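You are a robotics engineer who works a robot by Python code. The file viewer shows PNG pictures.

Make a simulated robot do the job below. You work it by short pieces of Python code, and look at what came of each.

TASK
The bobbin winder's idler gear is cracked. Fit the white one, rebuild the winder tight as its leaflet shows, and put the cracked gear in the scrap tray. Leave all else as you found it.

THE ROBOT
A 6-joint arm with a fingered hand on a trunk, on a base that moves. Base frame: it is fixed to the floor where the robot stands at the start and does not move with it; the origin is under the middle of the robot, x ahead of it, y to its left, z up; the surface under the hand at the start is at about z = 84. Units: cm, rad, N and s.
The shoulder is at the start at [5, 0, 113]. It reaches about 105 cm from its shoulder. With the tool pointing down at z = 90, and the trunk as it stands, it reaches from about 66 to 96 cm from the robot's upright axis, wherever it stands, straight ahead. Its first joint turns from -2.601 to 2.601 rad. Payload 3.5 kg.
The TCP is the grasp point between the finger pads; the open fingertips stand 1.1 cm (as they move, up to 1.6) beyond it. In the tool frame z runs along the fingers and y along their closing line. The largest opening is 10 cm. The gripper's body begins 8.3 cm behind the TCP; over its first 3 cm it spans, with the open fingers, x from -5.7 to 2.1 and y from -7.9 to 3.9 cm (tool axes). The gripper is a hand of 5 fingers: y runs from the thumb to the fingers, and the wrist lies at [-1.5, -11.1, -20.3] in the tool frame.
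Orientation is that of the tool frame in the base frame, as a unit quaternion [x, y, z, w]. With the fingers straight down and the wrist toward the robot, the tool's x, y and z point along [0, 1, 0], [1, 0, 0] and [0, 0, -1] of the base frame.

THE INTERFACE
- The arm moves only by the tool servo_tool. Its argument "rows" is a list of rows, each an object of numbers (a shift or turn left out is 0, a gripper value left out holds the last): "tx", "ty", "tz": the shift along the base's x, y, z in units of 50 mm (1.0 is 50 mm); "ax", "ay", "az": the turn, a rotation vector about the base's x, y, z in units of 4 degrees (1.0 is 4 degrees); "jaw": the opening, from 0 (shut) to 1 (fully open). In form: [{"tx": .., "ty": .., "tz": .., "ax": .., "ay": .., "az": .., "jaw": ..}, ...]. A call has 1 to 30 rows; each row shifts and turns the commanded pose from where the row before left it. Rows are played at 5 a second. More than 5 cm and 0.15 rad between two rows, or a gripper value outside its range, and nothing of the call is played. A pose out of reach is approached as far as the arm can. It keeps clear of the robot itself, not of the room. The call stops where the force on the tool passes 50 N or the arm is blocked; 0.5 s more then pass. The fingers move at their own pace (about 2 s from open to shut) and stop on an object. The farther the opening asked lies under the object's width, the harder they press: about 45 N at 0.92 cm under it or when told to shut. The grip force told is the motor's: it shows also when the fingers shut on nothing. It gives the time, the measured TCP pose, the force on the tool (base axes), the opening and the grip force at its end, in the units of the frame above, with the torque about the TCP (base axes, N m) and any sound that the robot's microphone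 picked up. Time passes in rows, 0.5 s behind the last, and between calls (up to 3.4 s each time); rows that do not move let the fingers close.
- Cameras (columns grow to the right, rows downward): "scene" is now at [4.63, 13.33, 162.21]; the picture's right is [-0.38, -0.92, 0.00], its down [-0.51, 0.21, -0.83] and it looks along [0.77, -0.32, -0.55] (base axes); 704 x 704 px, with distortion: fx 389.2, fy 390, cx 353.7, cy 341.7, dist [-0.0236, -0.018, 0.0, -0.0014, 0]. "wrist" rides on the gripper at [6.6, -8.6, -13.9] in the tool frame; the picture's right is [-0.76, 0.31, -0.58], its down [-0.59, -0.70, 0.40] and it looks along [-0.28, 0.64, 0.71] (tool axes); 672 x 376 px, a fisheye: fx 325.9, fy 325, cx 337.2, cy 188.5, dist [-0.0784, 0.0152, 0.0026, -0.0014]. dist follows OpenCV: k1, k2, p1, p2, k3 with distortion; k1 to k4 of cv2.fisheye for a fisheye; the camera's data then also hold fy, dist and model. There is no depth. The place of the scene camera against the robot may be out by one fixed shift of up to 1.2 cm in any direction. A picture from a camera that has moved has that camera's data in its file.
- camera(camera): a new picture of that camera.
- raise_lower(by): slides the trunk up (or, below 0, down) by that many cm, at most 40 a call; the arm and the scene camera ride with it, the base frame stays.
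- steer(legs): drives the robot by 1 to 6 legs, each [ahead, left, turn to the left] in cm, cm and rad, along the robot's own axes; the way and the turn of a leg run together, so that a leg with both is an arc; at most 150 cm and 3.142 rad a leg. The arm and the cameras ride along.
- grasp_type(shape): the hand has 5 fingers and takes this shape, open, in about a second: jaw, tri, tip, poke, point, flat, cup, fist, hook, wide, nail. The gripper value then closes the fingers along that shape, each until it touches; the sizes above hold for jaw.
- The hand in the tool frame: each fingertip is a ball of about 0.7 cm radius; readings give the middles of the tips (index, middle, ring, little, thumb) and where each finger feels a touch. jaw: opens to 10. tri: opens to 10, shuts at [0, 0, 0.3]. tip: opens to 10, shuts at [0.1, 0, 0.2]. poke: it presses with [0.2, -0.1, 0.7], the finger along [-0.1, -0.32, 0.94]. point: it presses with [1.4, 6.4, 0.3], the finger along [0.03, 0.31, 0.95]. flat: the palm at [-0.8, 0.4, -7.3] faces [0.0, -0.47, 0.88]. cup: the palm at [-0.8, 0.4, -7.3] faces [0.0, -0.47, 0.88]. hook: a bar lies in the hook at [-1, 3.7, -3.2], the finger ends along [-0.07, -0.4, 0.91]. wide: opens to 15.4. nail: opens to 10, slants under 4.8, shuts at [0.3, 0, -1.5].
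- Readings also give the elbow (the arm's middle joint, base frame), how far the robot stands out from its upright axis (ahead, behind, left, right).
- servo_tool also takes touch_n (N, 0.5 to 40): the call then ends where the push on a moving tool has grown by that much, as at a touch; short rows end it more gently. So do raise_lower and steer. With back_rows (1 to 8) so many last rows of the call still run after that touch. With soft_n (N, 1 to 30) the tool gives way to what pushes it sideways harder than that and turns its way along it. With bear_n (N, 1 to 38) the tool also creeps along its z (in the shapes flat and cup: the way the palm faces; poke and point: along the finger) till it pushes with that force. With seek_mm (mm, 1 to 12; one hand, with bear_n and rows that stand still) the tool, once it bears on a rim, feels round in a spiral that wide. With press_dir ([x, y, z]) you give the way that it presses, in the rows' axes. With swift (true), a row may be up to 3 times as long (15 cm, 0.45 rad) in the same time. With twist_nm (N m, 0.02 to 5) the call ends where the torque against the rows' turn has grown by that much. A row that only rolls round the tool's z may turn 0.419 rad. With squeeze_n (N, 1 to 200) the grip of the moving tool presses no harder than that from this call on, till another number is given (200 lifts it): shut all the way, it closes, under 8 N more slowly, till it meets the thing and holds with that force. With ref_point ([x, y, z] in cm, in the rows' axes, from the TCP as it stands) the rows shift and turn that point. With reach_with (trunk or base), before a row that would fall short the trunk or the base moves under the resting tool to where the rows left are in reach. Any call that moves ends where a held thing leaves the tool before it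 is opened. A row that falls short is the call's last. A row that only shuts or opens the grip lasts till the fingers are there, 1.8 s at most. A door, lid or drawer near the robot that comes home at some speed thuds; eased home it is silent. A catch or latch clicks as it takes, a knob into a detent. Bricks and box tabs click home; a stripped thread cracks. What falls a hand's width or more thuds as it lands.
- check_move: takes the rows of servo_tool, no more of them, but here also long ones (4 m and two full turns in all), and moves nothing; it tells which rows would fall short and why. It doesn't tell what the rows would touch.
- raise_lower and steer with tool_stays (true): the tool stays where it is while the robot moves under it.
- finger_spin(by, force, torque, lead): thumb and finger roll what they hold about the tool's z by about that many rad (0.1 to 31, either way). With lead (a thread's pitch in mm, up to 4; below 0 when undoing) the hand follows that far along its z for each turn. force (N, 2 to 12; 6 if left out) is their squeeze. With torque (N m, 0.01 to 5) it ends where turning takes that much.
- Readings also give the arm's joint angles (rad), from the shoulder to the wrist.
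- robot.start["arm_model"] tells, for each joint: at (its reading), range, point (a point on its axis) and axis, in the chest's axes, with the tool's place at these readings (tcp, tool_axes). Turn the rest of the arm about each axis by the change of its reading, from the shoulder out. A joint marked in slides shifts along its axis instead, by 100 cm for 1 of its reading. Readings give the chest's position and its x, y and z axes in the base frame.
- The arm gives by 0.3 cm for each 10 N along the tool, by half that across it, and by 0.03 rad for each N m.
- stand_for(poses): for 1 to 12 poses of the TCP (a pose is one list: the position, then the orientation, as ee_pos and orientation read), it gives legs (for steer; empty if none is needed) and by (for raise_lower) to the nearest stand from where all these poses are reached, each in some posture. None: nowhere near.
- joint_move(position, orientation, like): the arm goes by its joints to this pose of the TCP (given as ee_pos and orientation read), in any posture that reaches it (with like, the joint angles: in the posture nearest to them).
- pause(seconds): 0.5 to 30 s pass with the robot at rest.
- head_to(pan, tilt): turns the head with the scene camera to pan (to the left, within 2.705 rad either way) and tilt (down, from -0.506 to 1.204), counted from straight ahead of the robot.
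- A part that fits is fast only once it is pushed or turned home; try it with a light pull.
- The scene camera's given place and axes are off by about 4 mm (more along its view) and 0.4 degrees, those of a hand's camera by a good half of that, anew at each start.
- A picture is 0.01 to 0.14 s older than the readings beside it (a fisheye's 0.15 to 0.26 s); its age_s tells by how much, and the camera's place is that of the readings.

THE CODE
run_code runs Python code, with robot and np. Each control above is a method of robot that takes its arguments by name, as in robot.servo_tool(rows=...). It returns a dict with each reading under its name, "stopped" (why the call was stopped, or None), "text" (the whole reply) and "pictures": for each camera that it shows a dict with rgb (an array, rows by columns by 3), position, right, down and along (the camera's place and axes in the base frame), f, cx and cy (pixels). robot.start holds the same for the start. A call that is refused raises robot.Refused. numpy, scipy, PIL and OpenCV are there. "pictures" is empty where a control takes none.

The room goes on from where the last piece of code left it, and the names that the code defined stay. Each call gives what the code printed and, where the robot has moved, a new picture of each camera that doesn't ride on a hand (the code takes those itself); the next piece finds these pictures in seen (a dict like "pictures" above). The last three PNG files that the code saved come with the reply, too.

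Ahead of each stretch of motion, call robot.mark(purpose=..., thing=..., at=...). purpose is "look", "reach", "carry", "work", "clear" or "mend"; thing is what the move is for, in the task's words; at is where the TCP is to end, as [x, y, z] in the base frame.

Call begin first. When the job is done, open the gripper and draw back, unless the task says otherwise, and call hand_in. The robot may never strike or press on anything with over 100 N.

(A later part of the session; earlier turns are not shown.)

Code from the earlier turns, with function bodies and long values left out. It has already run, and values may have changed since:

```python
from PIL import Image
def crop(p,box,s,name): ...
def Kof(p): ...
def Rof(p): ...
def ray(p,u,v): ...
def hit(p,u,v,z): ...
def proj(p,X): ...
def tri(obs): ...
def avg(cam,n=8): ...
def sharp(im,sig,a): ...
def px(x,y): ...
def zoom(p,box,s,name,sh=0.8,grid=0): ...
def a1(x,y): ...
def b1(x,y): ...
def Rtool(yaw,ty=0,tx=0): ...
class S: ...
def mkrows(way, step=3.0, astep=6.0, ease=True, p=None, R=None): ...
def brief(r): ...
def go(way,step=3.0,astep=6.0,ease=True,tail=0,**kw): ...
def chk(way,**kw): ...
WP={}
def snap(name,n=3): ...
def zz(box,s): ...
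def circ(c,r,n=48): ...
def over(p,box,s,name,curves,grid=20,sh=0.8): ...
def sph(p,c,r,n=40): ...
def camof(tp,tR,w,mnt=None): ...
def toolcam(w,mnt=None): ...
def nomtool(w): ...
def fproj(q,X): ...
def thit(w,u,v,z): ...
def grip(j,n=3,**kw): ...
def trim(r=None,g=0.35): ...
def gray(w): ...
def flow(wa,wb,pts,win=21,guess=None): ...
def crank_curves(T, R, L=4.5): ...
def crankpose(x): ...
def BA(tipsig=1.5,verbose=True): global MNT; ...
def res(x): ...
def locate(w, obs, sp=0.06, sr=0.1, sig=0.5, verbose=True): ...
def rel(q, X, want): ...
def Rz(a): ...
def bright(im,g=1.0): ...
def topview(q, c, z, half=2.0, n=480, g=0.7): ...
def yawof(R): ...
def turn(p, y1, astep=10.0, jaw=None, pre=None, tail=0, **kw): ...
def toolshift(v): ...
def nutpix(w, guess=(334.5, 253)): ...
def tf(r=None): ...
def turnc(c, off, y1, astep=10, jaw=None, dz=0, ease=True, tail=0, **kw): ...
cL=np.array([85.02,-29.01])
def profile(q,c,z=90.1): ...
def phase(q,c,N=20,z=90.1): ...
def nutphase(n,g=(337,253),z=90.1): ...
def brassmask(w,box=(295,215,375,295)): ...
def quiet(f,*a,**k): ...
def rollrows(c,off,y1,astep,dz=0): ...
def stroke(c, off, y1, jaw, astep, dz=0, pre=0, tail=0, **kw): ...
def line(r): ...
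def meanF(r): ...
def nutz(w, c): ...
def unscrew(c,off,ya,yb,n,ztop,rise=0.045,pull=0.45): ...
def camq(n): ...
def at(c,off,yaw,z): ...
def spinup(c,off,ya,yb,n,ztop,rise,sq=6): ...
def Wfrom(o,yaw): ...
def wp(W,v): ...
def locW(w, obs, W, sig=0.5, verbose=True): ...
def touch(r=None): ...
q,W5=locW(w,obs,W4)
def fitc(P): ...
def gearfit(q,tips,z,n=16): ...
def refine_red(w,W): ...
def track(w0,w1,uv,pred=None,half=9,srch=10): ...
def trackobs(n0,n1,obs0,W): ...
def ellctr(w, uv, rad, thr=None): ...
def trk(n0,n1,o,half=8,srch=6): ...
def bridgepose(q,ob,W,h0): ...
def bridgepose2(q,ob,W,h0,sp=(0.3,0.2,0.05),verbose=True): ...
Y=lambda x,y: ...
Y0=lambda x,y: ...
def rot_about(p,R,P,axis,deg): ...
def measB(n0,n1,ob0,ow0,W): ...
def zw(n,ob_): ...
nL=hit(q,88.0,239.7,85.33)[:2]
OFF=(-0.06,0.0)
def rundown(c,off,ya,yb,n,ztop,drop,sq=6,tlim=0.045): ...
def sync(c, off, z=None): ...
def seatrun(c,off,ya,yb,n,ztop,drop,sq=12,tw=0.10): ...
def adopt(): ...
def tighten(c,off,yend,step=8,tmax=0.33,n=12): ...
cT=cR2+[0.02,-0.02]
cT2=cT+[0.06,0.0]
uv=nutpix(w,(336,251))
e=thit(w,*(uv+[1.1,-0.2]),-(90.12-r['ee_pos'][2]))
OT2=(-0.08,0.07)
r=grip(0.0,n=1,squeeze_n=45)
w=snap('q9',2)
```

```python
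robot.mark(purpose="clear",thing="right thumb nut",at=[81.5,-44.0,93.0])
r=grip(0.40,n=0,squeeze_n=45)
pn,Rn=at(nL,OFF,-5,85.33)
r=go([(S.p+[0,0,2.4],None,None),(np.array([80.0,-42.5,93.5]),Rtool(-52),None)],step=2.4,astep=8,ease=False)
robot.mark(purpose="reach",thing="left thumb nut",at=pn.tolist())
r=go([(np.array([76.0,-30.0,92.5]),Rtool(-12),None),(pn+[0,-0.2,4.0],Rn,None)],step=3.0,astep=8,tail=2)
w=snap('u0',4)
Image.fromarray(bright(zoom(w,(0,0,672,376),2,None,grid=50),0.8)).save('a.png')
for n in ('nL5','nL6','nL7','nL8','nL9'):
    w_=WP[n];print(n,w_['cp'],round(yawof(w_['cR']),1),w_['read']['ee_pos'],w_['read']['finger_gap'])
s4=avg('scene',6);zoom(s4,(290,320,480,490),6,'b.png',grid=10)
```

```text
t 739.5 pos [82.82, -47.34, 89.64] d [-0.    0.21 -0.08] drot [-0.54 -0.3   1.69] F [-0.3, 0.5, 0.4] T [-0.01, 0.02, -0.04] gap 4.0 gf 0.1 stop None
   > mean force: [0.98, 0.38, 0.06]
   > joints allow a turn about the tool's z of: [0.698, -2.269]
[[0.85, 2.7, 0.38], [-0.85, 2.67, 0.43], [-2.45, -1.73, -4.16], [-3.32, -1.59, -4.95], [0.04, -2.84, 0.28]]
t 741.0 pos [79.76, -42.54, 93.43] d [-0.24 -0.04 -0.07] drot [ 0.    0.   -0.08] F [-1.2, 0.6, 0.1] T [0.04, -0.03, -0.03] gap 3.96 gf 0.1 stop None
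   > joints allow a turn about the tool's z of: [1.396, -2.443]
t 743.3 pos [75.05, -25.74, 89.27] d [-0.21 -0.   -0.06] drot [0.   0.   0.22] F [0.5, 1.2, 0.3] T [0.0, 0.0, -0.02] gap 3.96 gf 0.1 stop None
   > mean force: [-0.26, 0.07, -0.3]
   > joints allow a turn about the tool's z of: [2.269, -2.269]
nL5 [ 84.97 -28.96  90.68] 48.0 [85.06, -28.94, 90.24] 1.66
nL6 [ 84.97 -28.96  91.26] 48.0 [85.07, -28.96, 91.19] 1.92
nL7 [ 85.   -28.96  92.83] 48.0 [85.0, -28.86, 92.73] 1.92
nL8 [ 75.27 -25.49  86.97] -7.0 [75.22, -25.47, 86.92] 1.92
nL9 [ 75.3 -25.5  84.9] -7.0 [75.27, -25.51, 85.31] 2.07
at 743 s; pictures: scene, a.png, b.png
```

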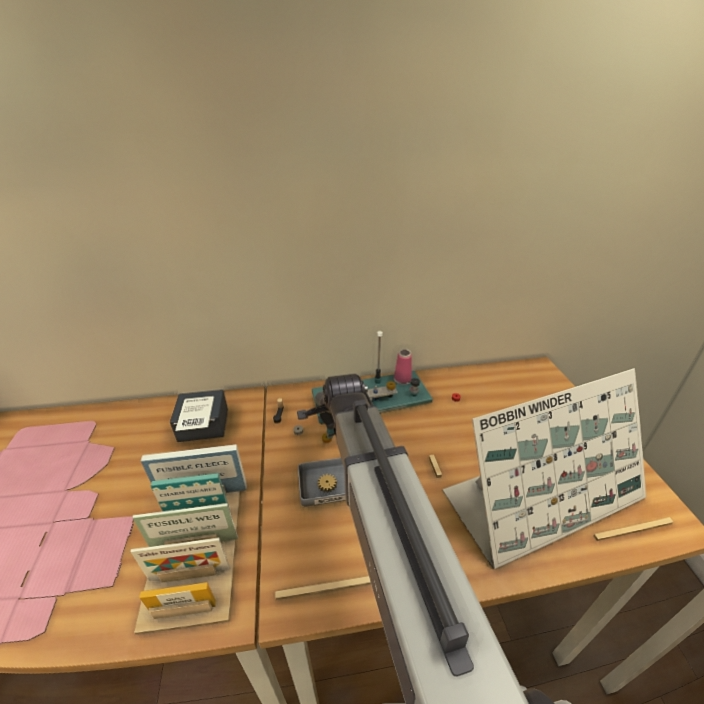

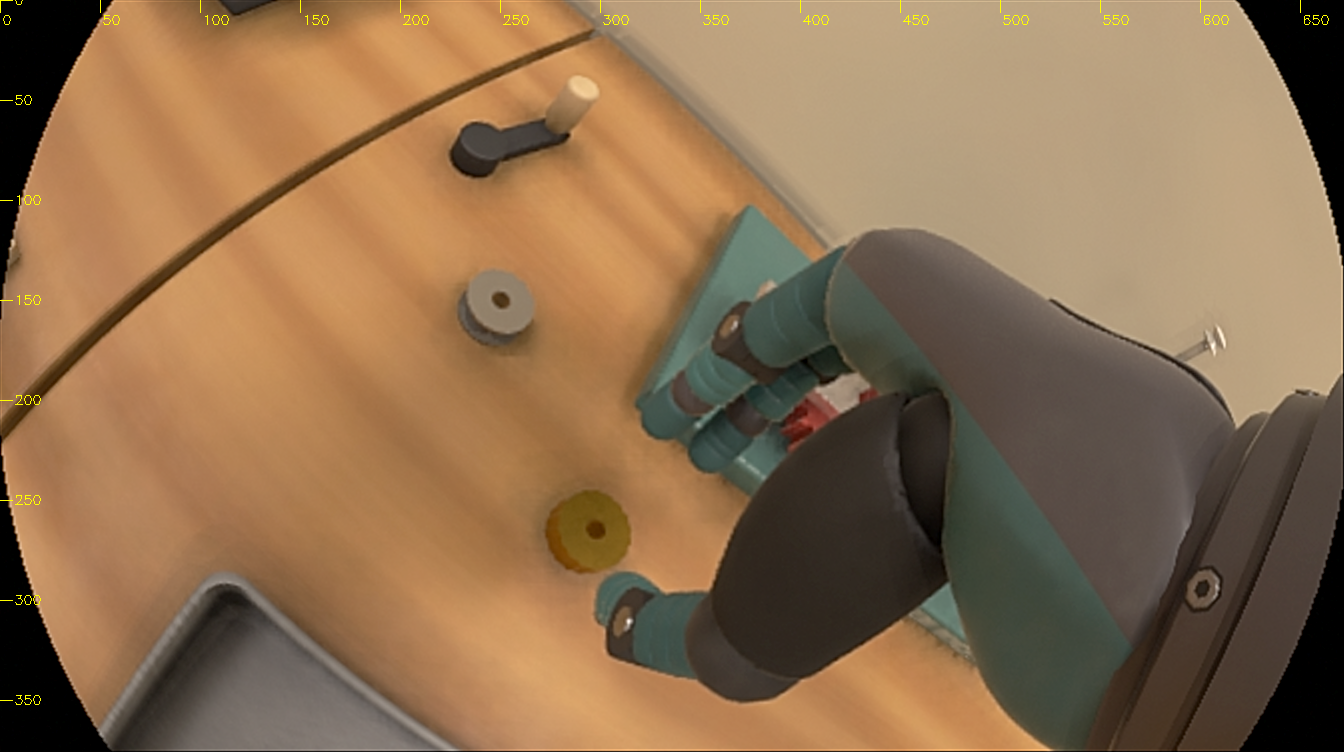

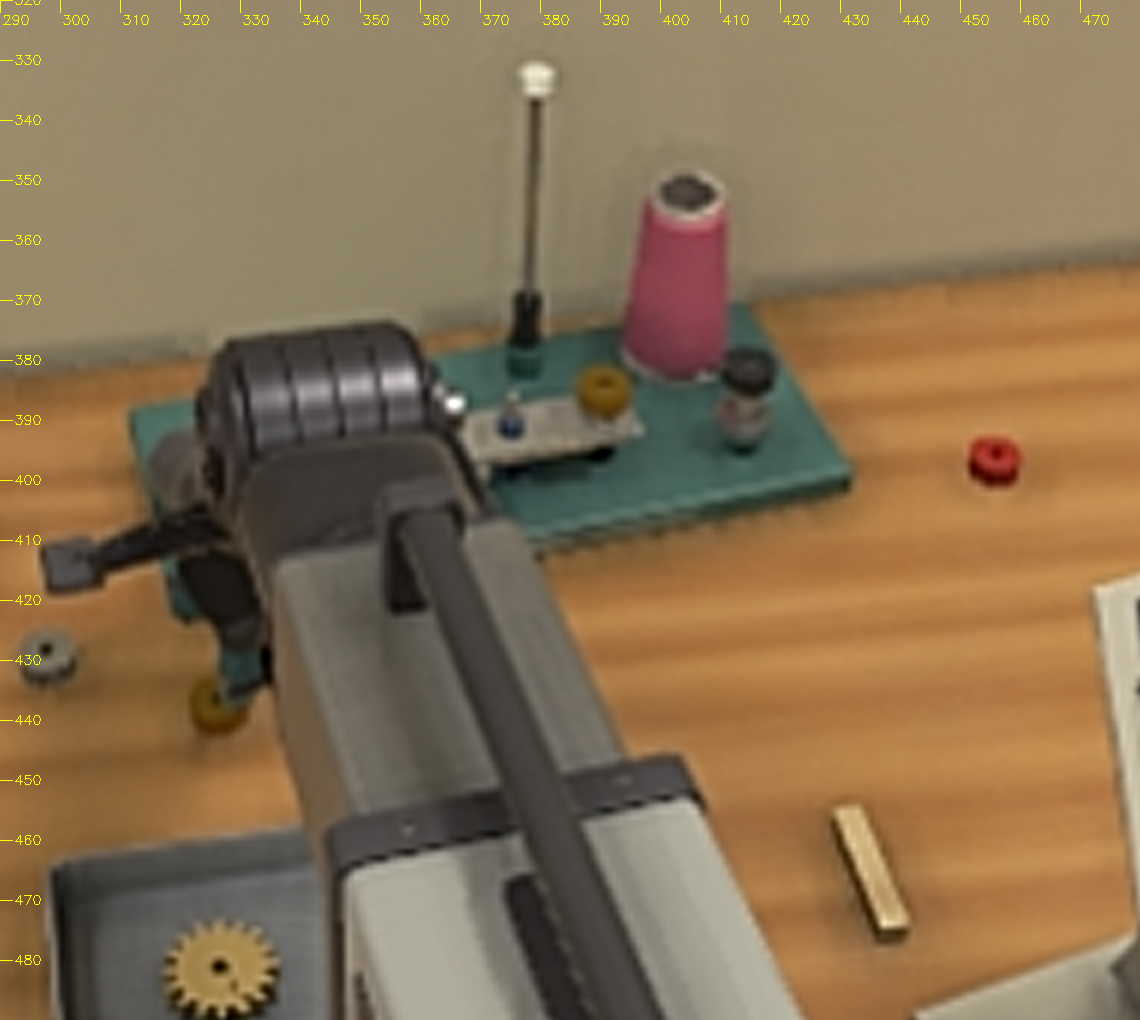

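```python
q=camq('u0');c=hit(q,297.9,264.8,85.35)[:2];print(c,q['tp'],S.p)
d=np.array(S.last['ee_pos'])-S.p
pn,Rn=at((c+nL)/2-[-0.12,0.0],OFF,-5,85.36)
r=go([(pn+[0,0,1.3],Rn,None)],step=1.5,ease=False)
r=go([(pn,Rn,None)],step=0.4,ease=False,tail=2,touch_n=2.0)
if r['stopped']: S.p[2]=r['ee_pos'][2]+0.03
w=snap('u1',2)
a=bright(zoom(w,(280,200,390,310),6,None,grid=10),0.6)
r=grip(0.0,n=1,squeeze_n=6)
w=snap('u2',3)
Image.fromarray(np.hstack([a,bright(zoom(w,(280,200,390,310),6,None,grid=10),0.6)])).save('a.png')
```

```text
[ 75.37 -25.76] [ 75.16 -25.73  89.3 ] [ 75.26 -25.74  89.33]
t 744.2 pos [75.24, -25.54, 86.65] d [-0.2   0.08 -0.01] drot [-0.08  0.08  0.22] F [0.6, 0.3, -0.6] T [-0.01, 0.0, 0.02] gap 3.96 gf 0.0 stop None
   > joints allow a turn about the tool's z of: [2.443, -2.443]
t 745.5 pos [75.15, -25.6, 85.37] d [-0.29  0.02  0.01] drot [-0.08  0.08  0.22] F [-0.5, 0.5, 0.1] T [0.02, 0.02, 0.0] gap 3.96 gf 0.0 stop None
   > mean force: [0.17, -0.08, -0.22]
   > joints allow a turn about the tool's z of: [2.443, -2.443]
t 747.0 pos [75.13, -25.6, 85.37] d [-0.31  0.02  0.01] drot [-0.08  0.08  0.22] F [-0.7, -0.7, -1.1] T [0.02, 0.0, -0.02] gap 1.91 gf 4.2 stop None
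   > mean force: [0.19, 0.23, -0.02]
   > touch: [[0.4, 1.04, 0.3], [-0.56, 1.08, 0.37], -, -, [0.04, -1.3, 0.3]]
   > joints allow a turn about the tool's z of: [2.443, -2.443]
[[0.88, 1.51, 0.38], [-0.92, 1.57, 0.44], [-2.29, -1.78, -4.45], [-3.22, -1.71, -5.24], [-0.06, -1.9, 0.36]]
at 747 s; pictures: scene, a.png
```

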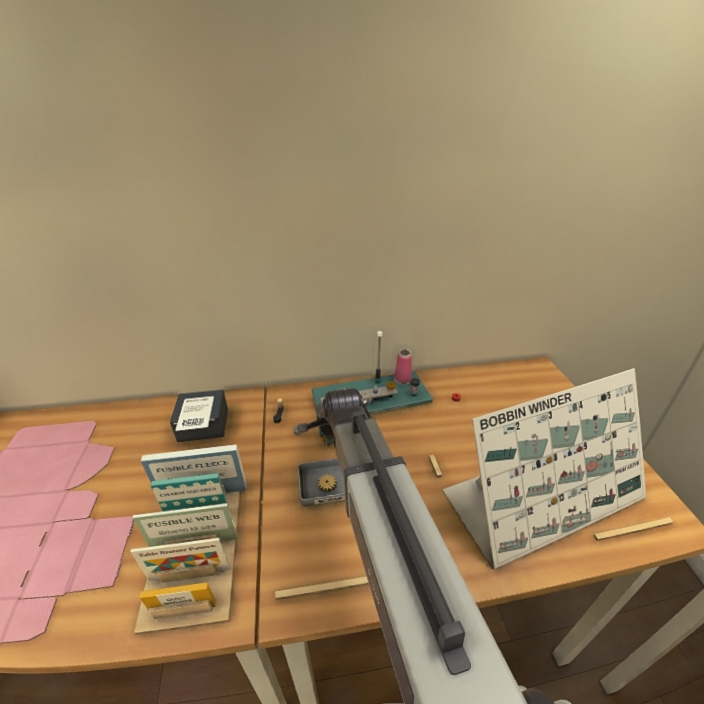

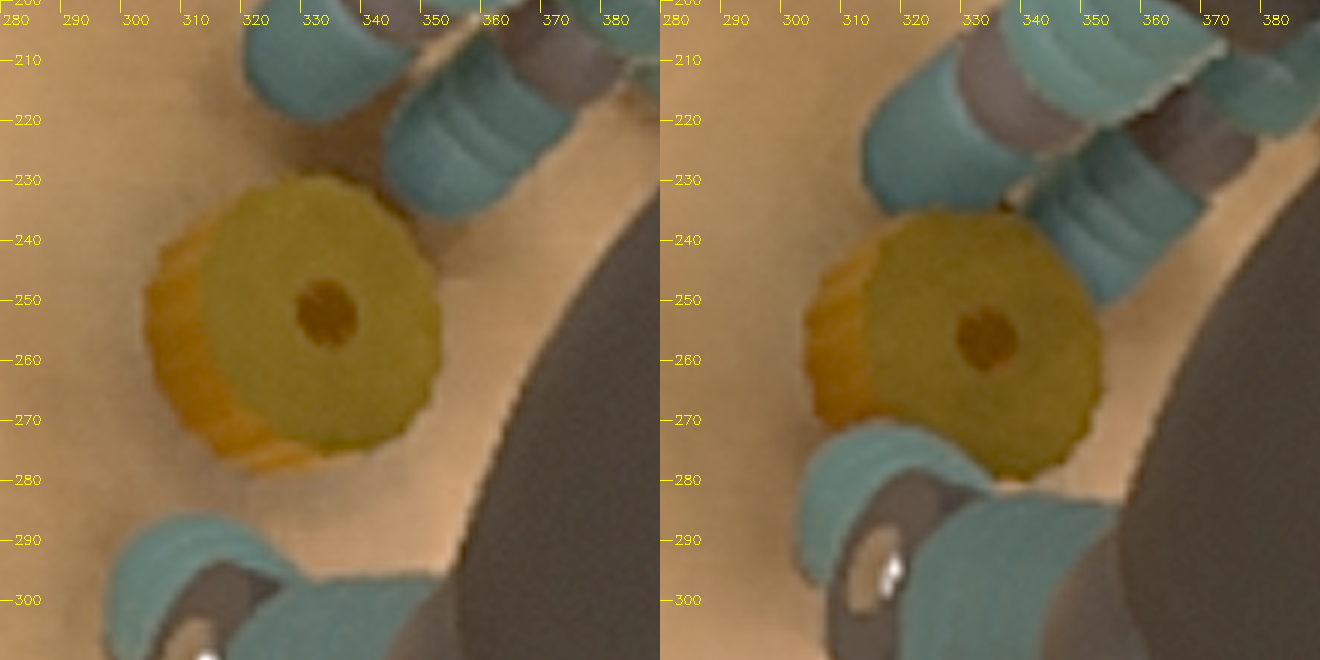

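```python
ps,Rs_=at(cL,(-0.16,-0.12),48,91.75)
print(ps,cL)
robot.mark(purpose="carry",thing="left thumb nut",at=[ps[0],ps[1],90.4])
r=go([(S.p+[0,0,2.5],Rtool(0),None),(np.array([78.5,-26.7,91.8]),Rtool(20),None),(ps+[-1.8,0.6,0.8],Rtool(43),None),(ps,Rs_,None)],step=2.4,astep=6,tail=3)
w=snap('u3',4)
Image.fromarray(bright(zoom(w,(0,0,672,376),2,None,grid=50),0.8)).save('a.png')
Image.fromarray(np.hstack([bright(zoom(WP[n],(270,200,380,310),4,None,grid=10),0.7) for n in ('nL6','nL7','u3')])).save('b.png')
```

```text
[ 84.98 -28.81  91.75] [ 85.02 -29.01]
t 750.3 pos [84.82, -28.83, 91.7] d [-0.16 -0.02 -0.05] drot [ 0.   0.  -0.2] F [0.0, -0.7, -0.8] T [0.01, 0.03, 0.01] gap 1.82 gf 3.9 stop None
   > mean force: [0.27, 0.08, -0.68]
   > touch: [[0.4, 1.01, 0.33], [-0.63, 1.15, 0.44], -, -, [0.04, -1.35, 0.22]]
   > joints allow a turn about the tool's z of: [2.793, -0.698]
at 750 s; pictures: scene, a.png, b.png
```

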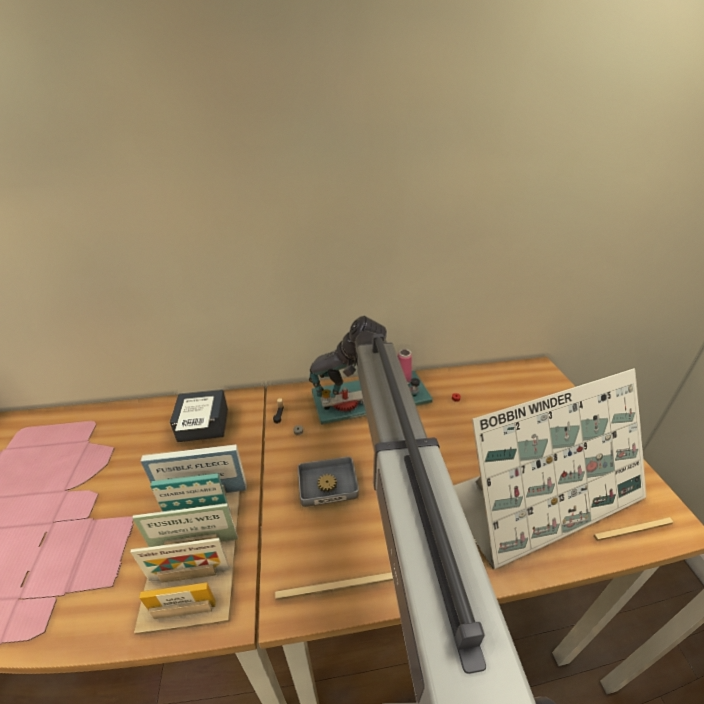

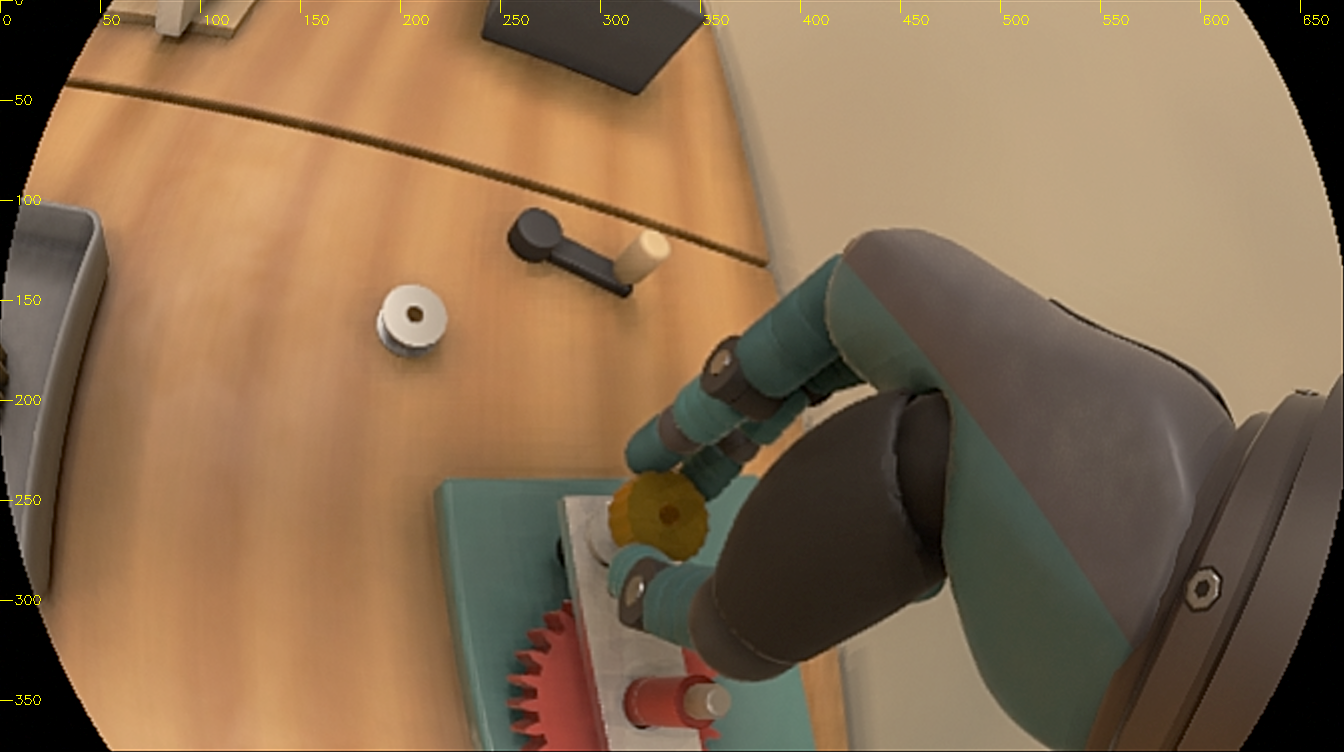

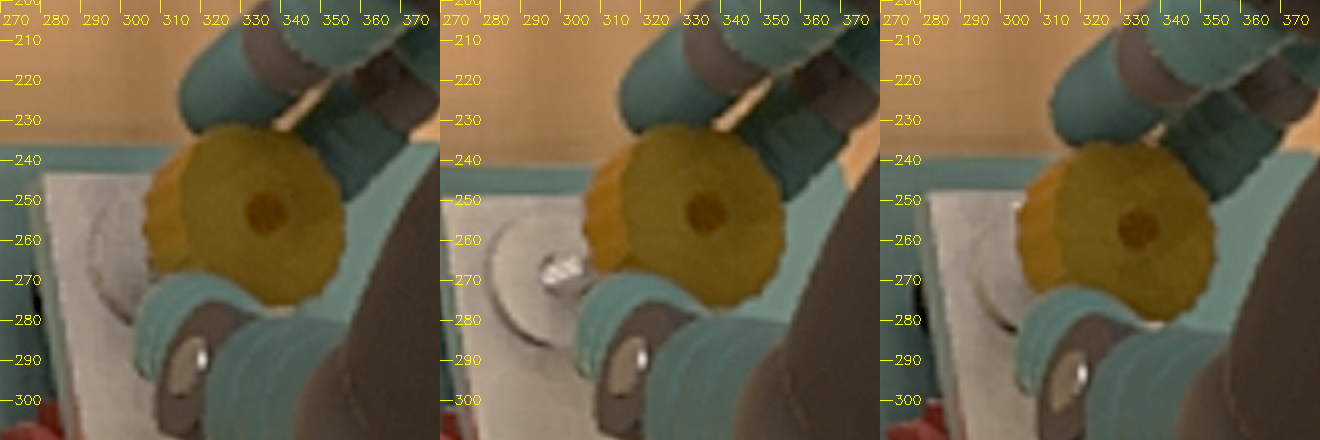

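```python
w=WP['u3']
Image.fromarray(np.hstack([bright(zoom(WP[n],(205,220,385,376),4,None,grid=10),0.7) for n in ('nL6','u3')])).save('b.png')
obsU={'FL':(221.5,239.8),'rshaft':(358.7,350.3)}
for n in ('u3','nL6','nL7'):
    o=obsU if n=='u3' else trackobs('u3',n,obsU,W5)
    q,Wu=locW(WP[n],o,Wfrom((83.66,-39.81),-7.05));st=wp(Wu,[0,10.9,0])[:2]
    uv=(334.2,257.2) if n=='u3' else (336.3,253.3)
    print(n,o,'stud',st,'tp',q['tp'],[hit(q,*uv,q['tp'][2]+dz)[:2]-st for dz in (0.0,0.1,0.2)])
```

```text
winder [ 83.78 -39.89] yaw -7.17 dz -0.02 [-0. -0.] res [ 0.05  0.08 -0.07 -0.06]
u3 {'FL': (221.5, 239.8), 'rshaft': (358.7, 350.3)} stud [ 85.14 -29.08] tp [ 84.84 -28.82  91.7 ] [array([-0.26, -0.02]), array([-0.34, -0.03]), array([-0.41, -0.04])]
winder [ 83.64 -39.94] yaw -7.41 dz -0.06 [-0.02 -0.01] res [ 0.14  0.26 -0.2  -0.19]
nL6 {'FL': (np.float64(220.11306138484179), np.float64(235.91892493152673)), 'rshaft': (np.float64(361.33654639846543), np.float64(350.8222353094128))} stud [ 85.05 -29.13] tp [ 85.01 -28.95  91.11] [array([0.21, 0.08]), array([0.14, 0.07]), array([0.06, 0.06])]
winder [ 83.68 -39.91] yaw -7.19 dz -0.19 [-0.04 -0.03] res [ 0.35  0.7  -0.48 -0.47]
nL7 {'FL': (np.float64(214.29490400138724), np.float64(241.66444419452097)), 'rshaft': (np.float64(344.7983808763544), np.float64(351.44035725870634))} stud [ 85.05 -29.09] tp [ 85.   -28.9   92.57] [array([0.2, 0.1]), array([0.12, 0.08]), array([0.04, 0.07])]
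at 750 s; pictures: b.png
```

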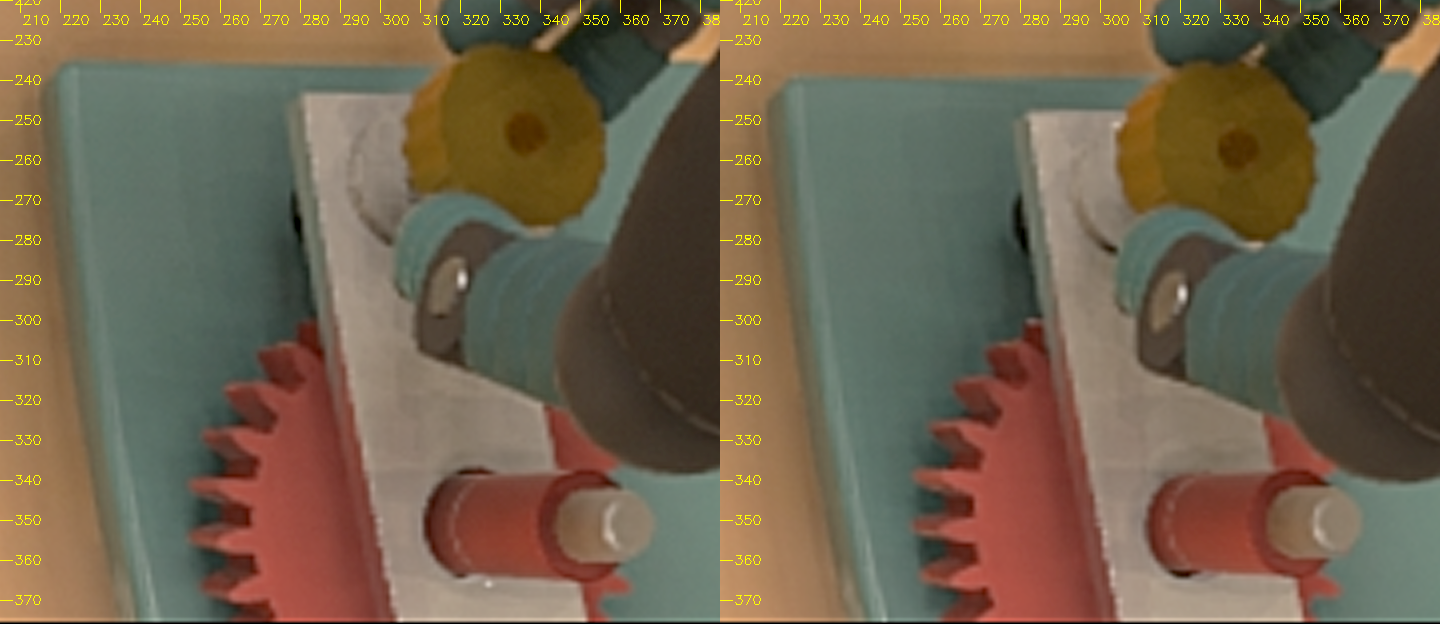

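```python
o=trackobs('u3','nL7',obsU,W5);q,Wu=locW(WP['nL7'],o,Wfrom((83.66,-39.81),-7.05));st=wp(Wu,[0,10.9,0])[:2]
a=over(q,(275,240,335,300),11,None,[circ([st[0],st[1],88.68],0.25,16),circ([st[0],st[1],89.95],0.25,16),circ([st[0],st[1],88.68],1.15,40)],grid=10)
q,Wu=locW(WP['u3'],obsU,Wfrom((83.66,-39.81),-7.05));st=wp(Wu,[0,10.9,0])[:2]
b=over(q,(275,240,335,300),11,None,[circ([st[0],st[1],88.68],0.25,16),circ([st[0],st[1],89.95],0.25,16),circ([st[0],st[1],88.68],1.15,40)],grid=10)
Image.fromarray(bright(np.hstack([a,b]),0.7)).save('a.png')
# where the washer lies against the stud now
w_=WP['br21'];Image.fromarray(bright(zoom(w_,(175,95,225,145),12,None,grid=10),0.9)).save('b.png')
```

```text
winder [ 83.68 -39.91] yaw -7.19 dz -0.19 [-0.04 -0.03] res [ 0.35  0.7  -0.48 -0.47]
winder [ 83.78 -39.89] yaw -7.17 dz -0.02 [-0. -0.] res [ 0.05  0.08 -0.07 -0.06]
at 750 s; pictures: a.png, b.png
```

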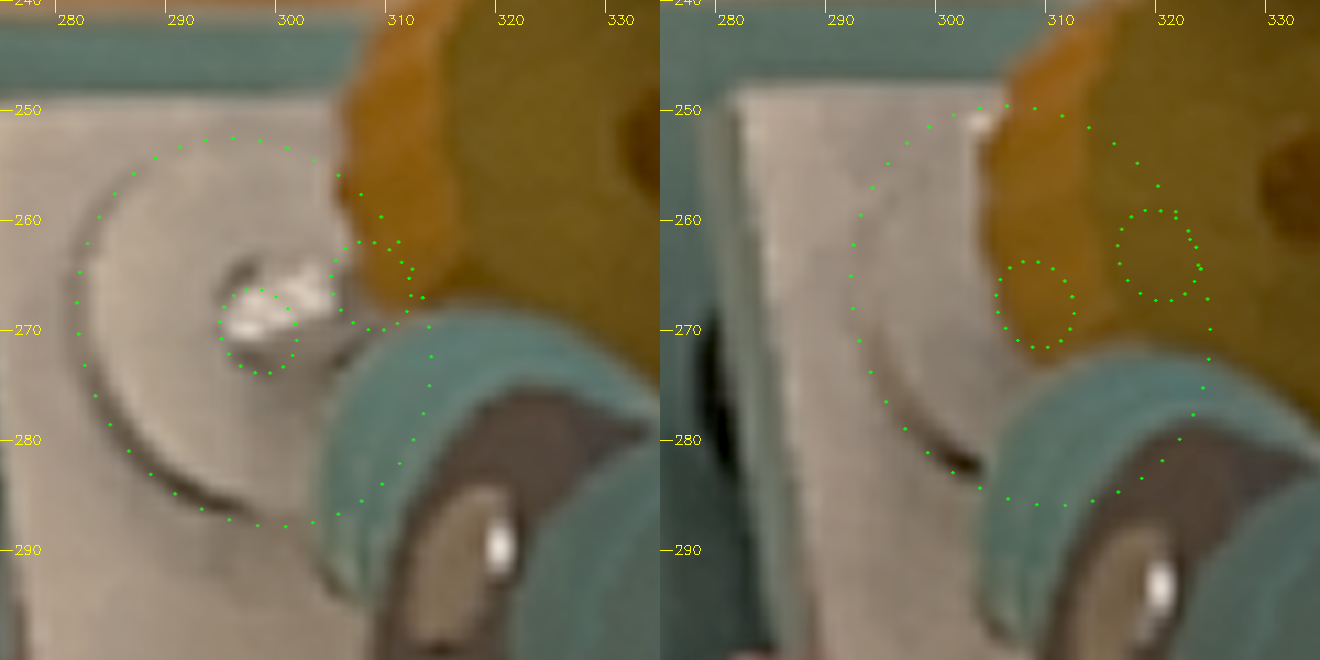

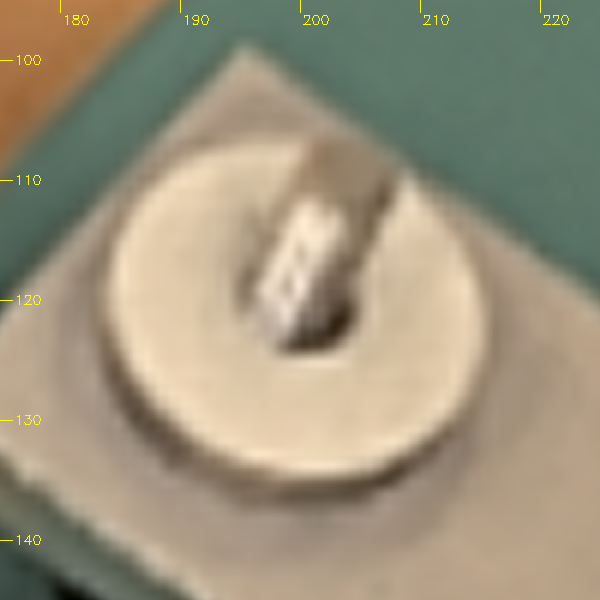

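```python
p1=S.p+[0.31,0.01,-0.2]
r=go([(p1,None,None),(p1+[0,0,-0.17],None,None)],step=0.13,ease=False,tail=3,touch_n=2.0)
w=snap('u4',4)
o=trackobs('u3','u4',obsU,W5);q,Wu=locW(w,o,Wfrom((83.66,-39.81),-7.05));st=wp(Wu,[0,10.9,0])[:2]
bore,mx=track(WP['u3'],w,(334.2,257.2),half=12,srch=4);print(bore,mx)
eU=hit(q,*bore,q['tp'][2]+0.0)[:2]-st
print(q['tp'],[hit(q,*bore,q['tp'][2]+dz)[:2]-st for dz in (0.0,0.1)])
```

```text
t 752.1 pos [85.16, -28.78, 91.41] d [-0.13  0.02  0.03] drot [ 0.   0.  -0.2] F [-0.2, 0.1, -0.5] T [-0.06, 0.03, -0.01] gap 1.91 gf 3.7 stop None
   > mean force: [-0.26, 0.07, -0.3]
   > touch: [[0.49, 1.02, 0.32], [-0.6, 1.13, 0.25], -, -, [0.02, -1.28, 0.3]]
   > joints allow a turn about the tool's z of: [2.793, -0.698]
winder [ 83.73 -39.86] yaw -7.35 dz -0.01 [-0. -0.] res [ 0.03  0.05 -0.04 -0.04]
(334.2, 256.7) 0.9841257333755493
[ 85.16 -28.79  91.38] [array([0.09, 0.01]), array([ 0.01, -0.  ])]
at 752 s; pictures: scene
```

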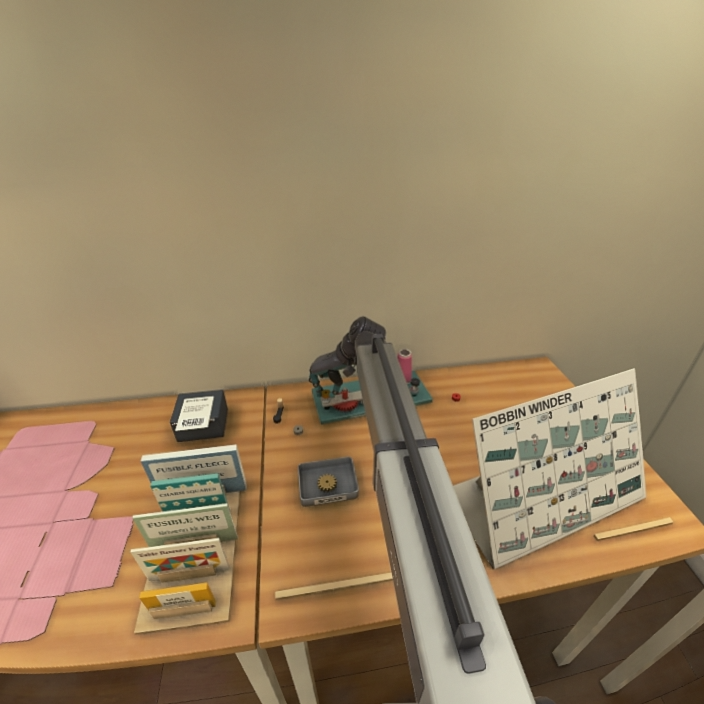

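```python
p1=S.p+[-0.03,0.0,0]
r=go([(np.array([p1[0],p1[1],90.35]),None,None)],step=0.11,ease=False,tail=2,touch_n=1.8)
w=snap('u5',4);w['free']=False
print(r['fingertips'])
Image.fromarray(np.hstack([bright(zoom(WP['u4'],(270,200,380,310),6,None,grid=10),0.7),bright(zoom(w,(270,200,380,310),6,None,grid=10),0.7)])).save('b.png')
```

```text
t 754.6 pos [85.12, -28.72, 90.64] d [-0.14  0.08  0.29] drot [ 0.   0.  -0.2] F [-0.7, -0.8, -0.7] T [0.02, -0.04, 0.03] gap 2.14 gf 4.6 stop stopped in row 10: the force on the tool changed by as much as was asked; the commanded pose now lies on the row's line, as far along as the tool got
   > touch: [[0.4, 0.81, 0.34], [-0.63, 1.04, 0.31], -, -, [0.02, -1.41, 0.2]]
   > joints allow a turn about the tool's z of: [2.793, -0.698]
   > stopped in row 10: the force on the tool changed by as much as was asked; the commanded pose now lies on the row's line, as far along as the tool got
[[0.8, 1.29, 0.31], [-0.83, 1.49, 0.36], [-2.32, -1.84, -5.21], [-3.18, -1.67, -5.9], [0.0, -1.99, 0.3]]
at 755 s; pictures: scene, b.png
```

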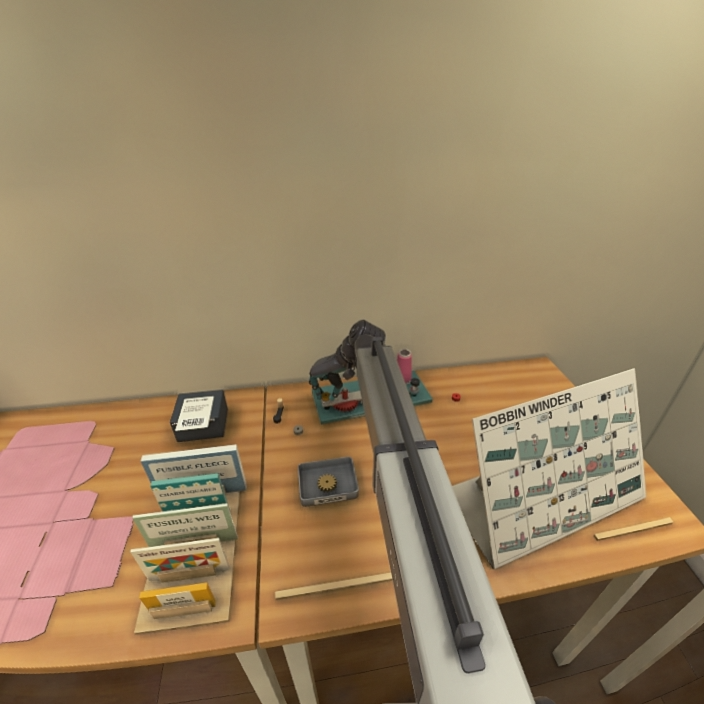

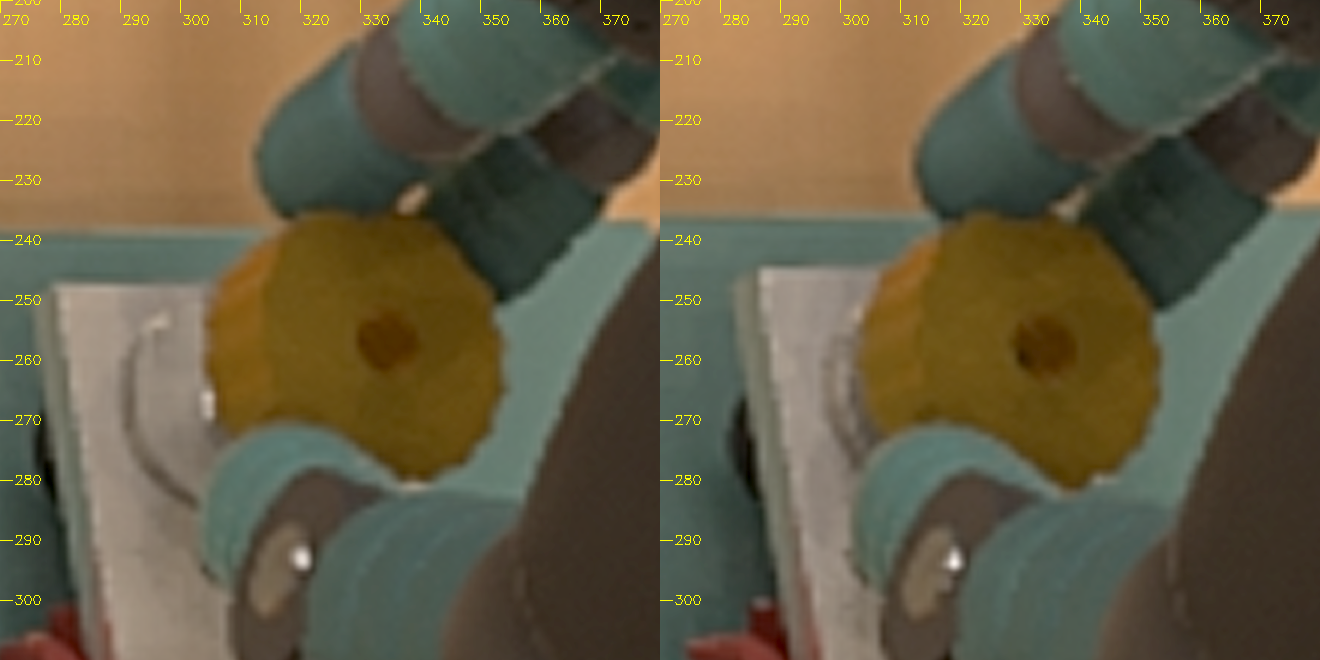

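```python
S.p=np.array([S.p[0]-0.13,S.p[1]+0.04,90.58])
robot.mark(purpose="work",thing="left thumb nut",at=[85.05,-29.0,89.75])
cL2=np.array([85.07,-29.02])
r=stroke(cL2,(-0.18,-0.17),-88,None,12,dz=-0.15,tail=2,squeeze_n=6);print(line(r),meanF(r))
w=snap('u6',3);w['free']=False
print(nutz(w,cL2))
Image.fromarray(np.hstack([bright(zoom(WP['u5'],(270,200,380,310),6,None,grid=10),0.7),bright(zoom(w,(270,200,380,310),6,None,grid=10),0.7)])).save('b.png')
```

```text
t 757.7 d [-0.03  0.21  0.16] F [-0.89 -3.23 -0.5 ] Tz 0.00 gap 1.80 gf 6.1 th [-0.09, -2.0, 0.34] [] [-1.63  2.34  1.38]
(np.float64(90.4823149930563), array([-0.07,  0.06]), array([328.88, 259.5 ]), 1812)
at 758 s; pictures: scene, b.png
```

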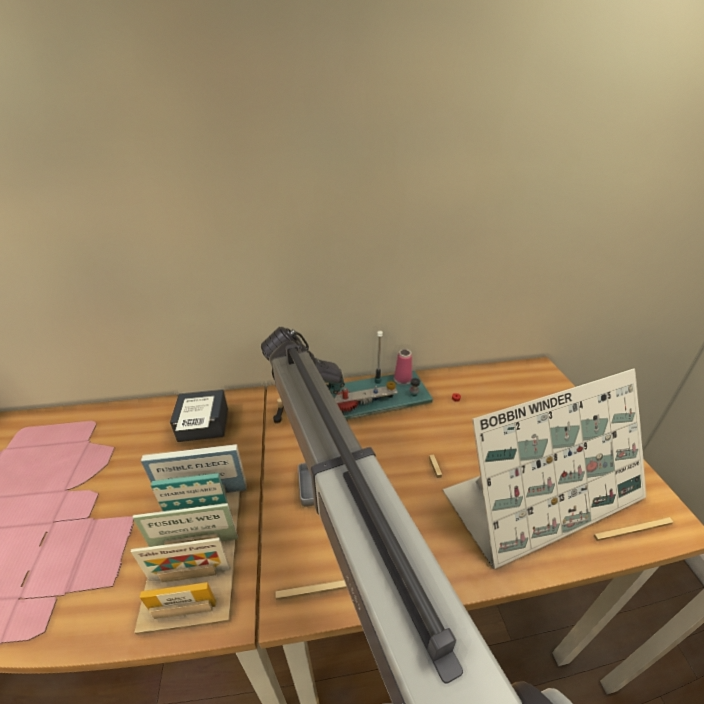

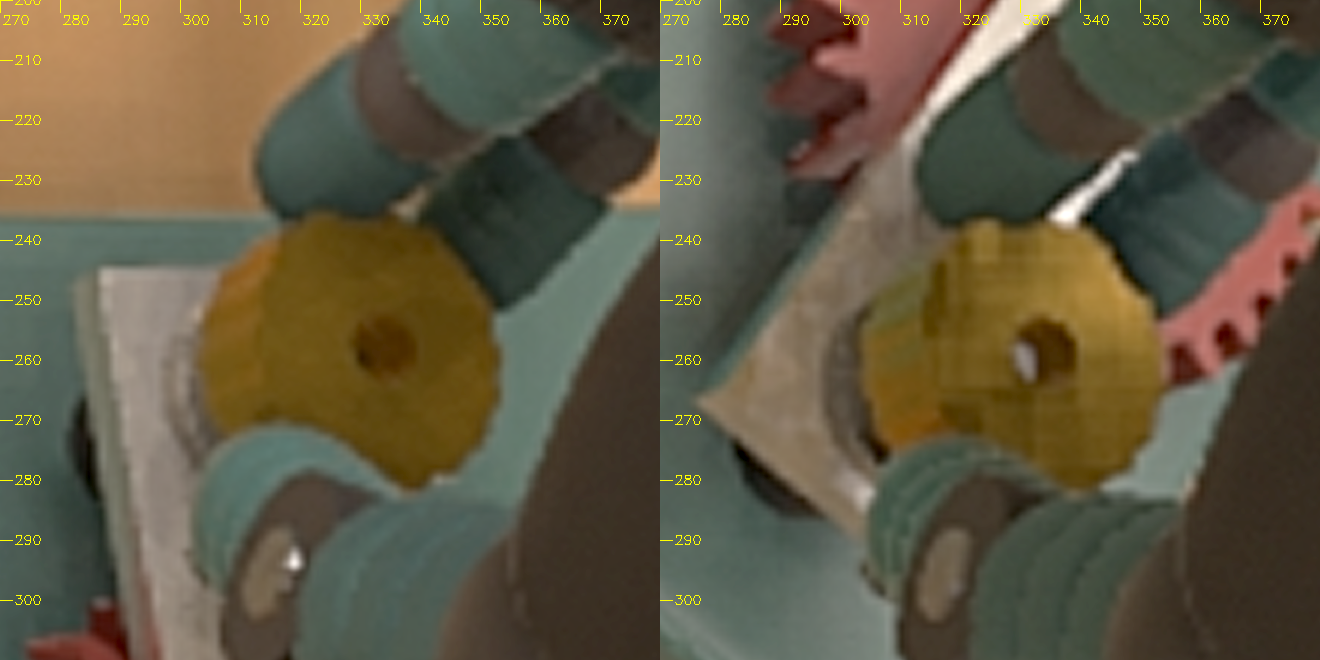

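```python
NZ=[]
S.p+=np.array([0,0.05,0.1])
cL2=np.array([85.04,-29.01])
zt=rundown(cL2,OFF,48,-88,5,90.53,0.047,tlim=0.09)
WP['slL5']=WP['sl']
Image.fromarray(np.hstack([bright(zoom(WP[n],(290,215,370,295),6,None,grid=10),0.7) for n in ('u5','sl')])).save('b.png')
```

```text
1 nut top 90.63 est 90.50 [-0.    0.02] [331.75 251.39] 1976 d [-0.02 -0.13 -0.06]
    t 765.2 d [-0.09  0.15 -0.12] F [-1.4  -2.75  0.3 ] Tz 0.06 gap 1.71 gf 5.9 th [-0.16, -1.7, 0.28] []
2 nut top 90.56 est 90.47 [-0.01  0.05] [330.79 251.74] 1989 d [-0.07 -0.1   0.02]
    t 773.0 d [-0.01  0.03 -0.13] F [ 0.28 -2.39 -0.1 ] Tz -0.01 gap 1.71 gf 6.5 th [-0.11, -1.91, 0.29] []
3 nut top 90.71 est 90.47 [-0.01  0.05] [331.76 250.44] 1982 d [-0.02 -0.13  0.01]
    t 780.3 d [-0.05  0.04 -0.04] F [ 0.48 -2.38  0.5 ] Tz 0.04 gap 2.07 gf 6.1 th [-0.02, -1.82, 0.23] []
4 nut top 90.56 est 90.44 [ 0.   -0.02] [332.28 252.84] 1968 d [-0.09 -0.02 -0.08]
    t 787.0 d [ 0.06 -0.05 -0.02] F [ 2.17 -1.93 -0.3 ] Tz 0.03 gap 2.19 gf 6.1 th [0.02, -1.83, 0.18] []
5 nut top 90.63 est 90.43 [-0.01  0.06] [332.47 252.72] 1923 d [-0.07  0.05  0.03]
    t 794.4 d [-0.02 -0.04  0.07] F [ 5.53 -3.61  0.  ] Tz 0.01 gap 1.76 gf 6.0 th [-0.15, -1.81, 0.36] []
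at 794 s; pictures: scene, b.png
```

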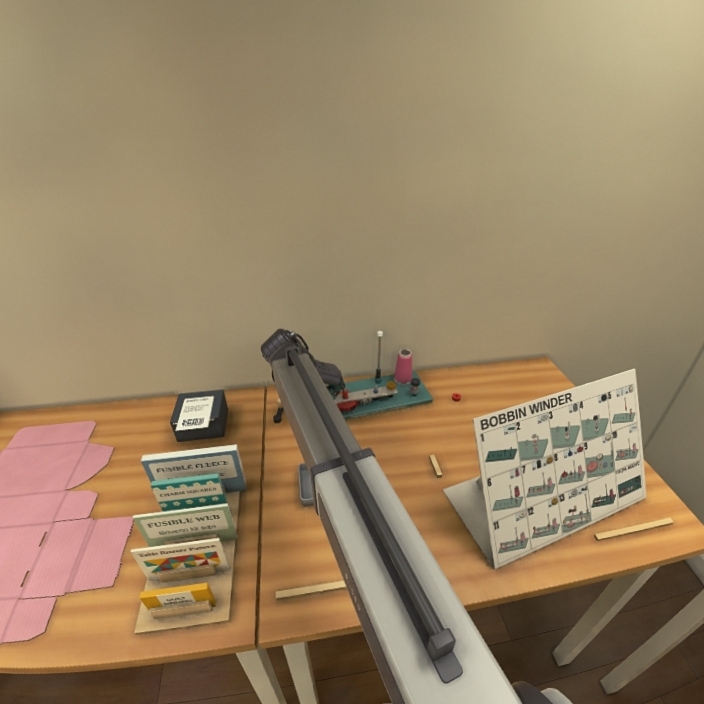

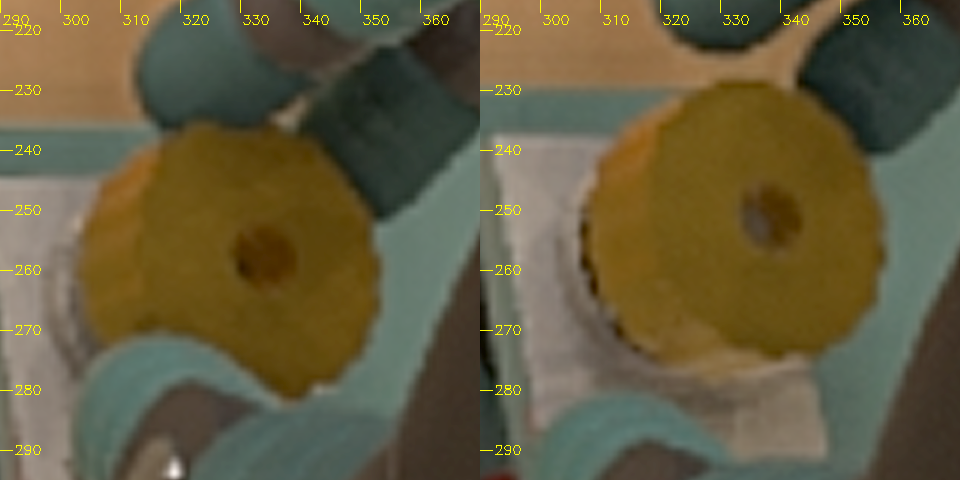

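```python
cL2=np.array([85.10,-28.96])
zt=rundown(cL2,(-0.08,0.0),48,-88,4,90.33,0.05,tlim=0.09)
Image.fromarray(np.hstack([bright(zoom(WP[n],(290,215,370,295),6,None,grid=10),0.7) for n in ('slL5','sl')])).save('b.png')
```

```text
6 nut top 90.39 est 90.30 [ 0.01 -0.07] [331.9  253.44] 1963 d [-0.06 -0.11  0.  ]
    t 802.3 d [0.05 0.09 0.06] F [ 2.84 -1.2  -1.6 ] Tz 0.01 gap 1.70 gf 5.7 th [-0.01, -1.85, 0.29] []
7 nut top 90.36 est 90.26 [ 0.01 -0.06] [332.78 255.19] 1919 d [-0.1  -0.02 -0.02]
    t 809.2 d [-0.11  0.05  0.  ] F [ 3.   0.  -0.2] Tz 0.01 gap 1.81 gf 6.0 th [-0.06, -1.76, 0.42] []
8 nut top 90.33 est 90.23 [-0.    0.01] [331.08 253.36] 1937 d [-0.03 -0.05  0.01]
    t 816.2 d [-0.02 -0.04  0.02] F [ 0.34  1.61 -0.8 ] Tz 0.08 gap 1.85 gf 6.6 th [0.08, -1.79, 0.35] []
9 nut top 90.43 est 90.22 [ 0.   -0.02] [333.85 253.67] 1963 d [-0.07  0.06 -0.09]
    t 823.3 d [ 0.16 -0.02 -0.04] F [ 3.18  0.61 -0.3 ] Tz 0.07 gap 2.03 gf 5.8 th [-0.01, -1.86, 0.23] []
at 823 s; pictures: scene, b.png
```

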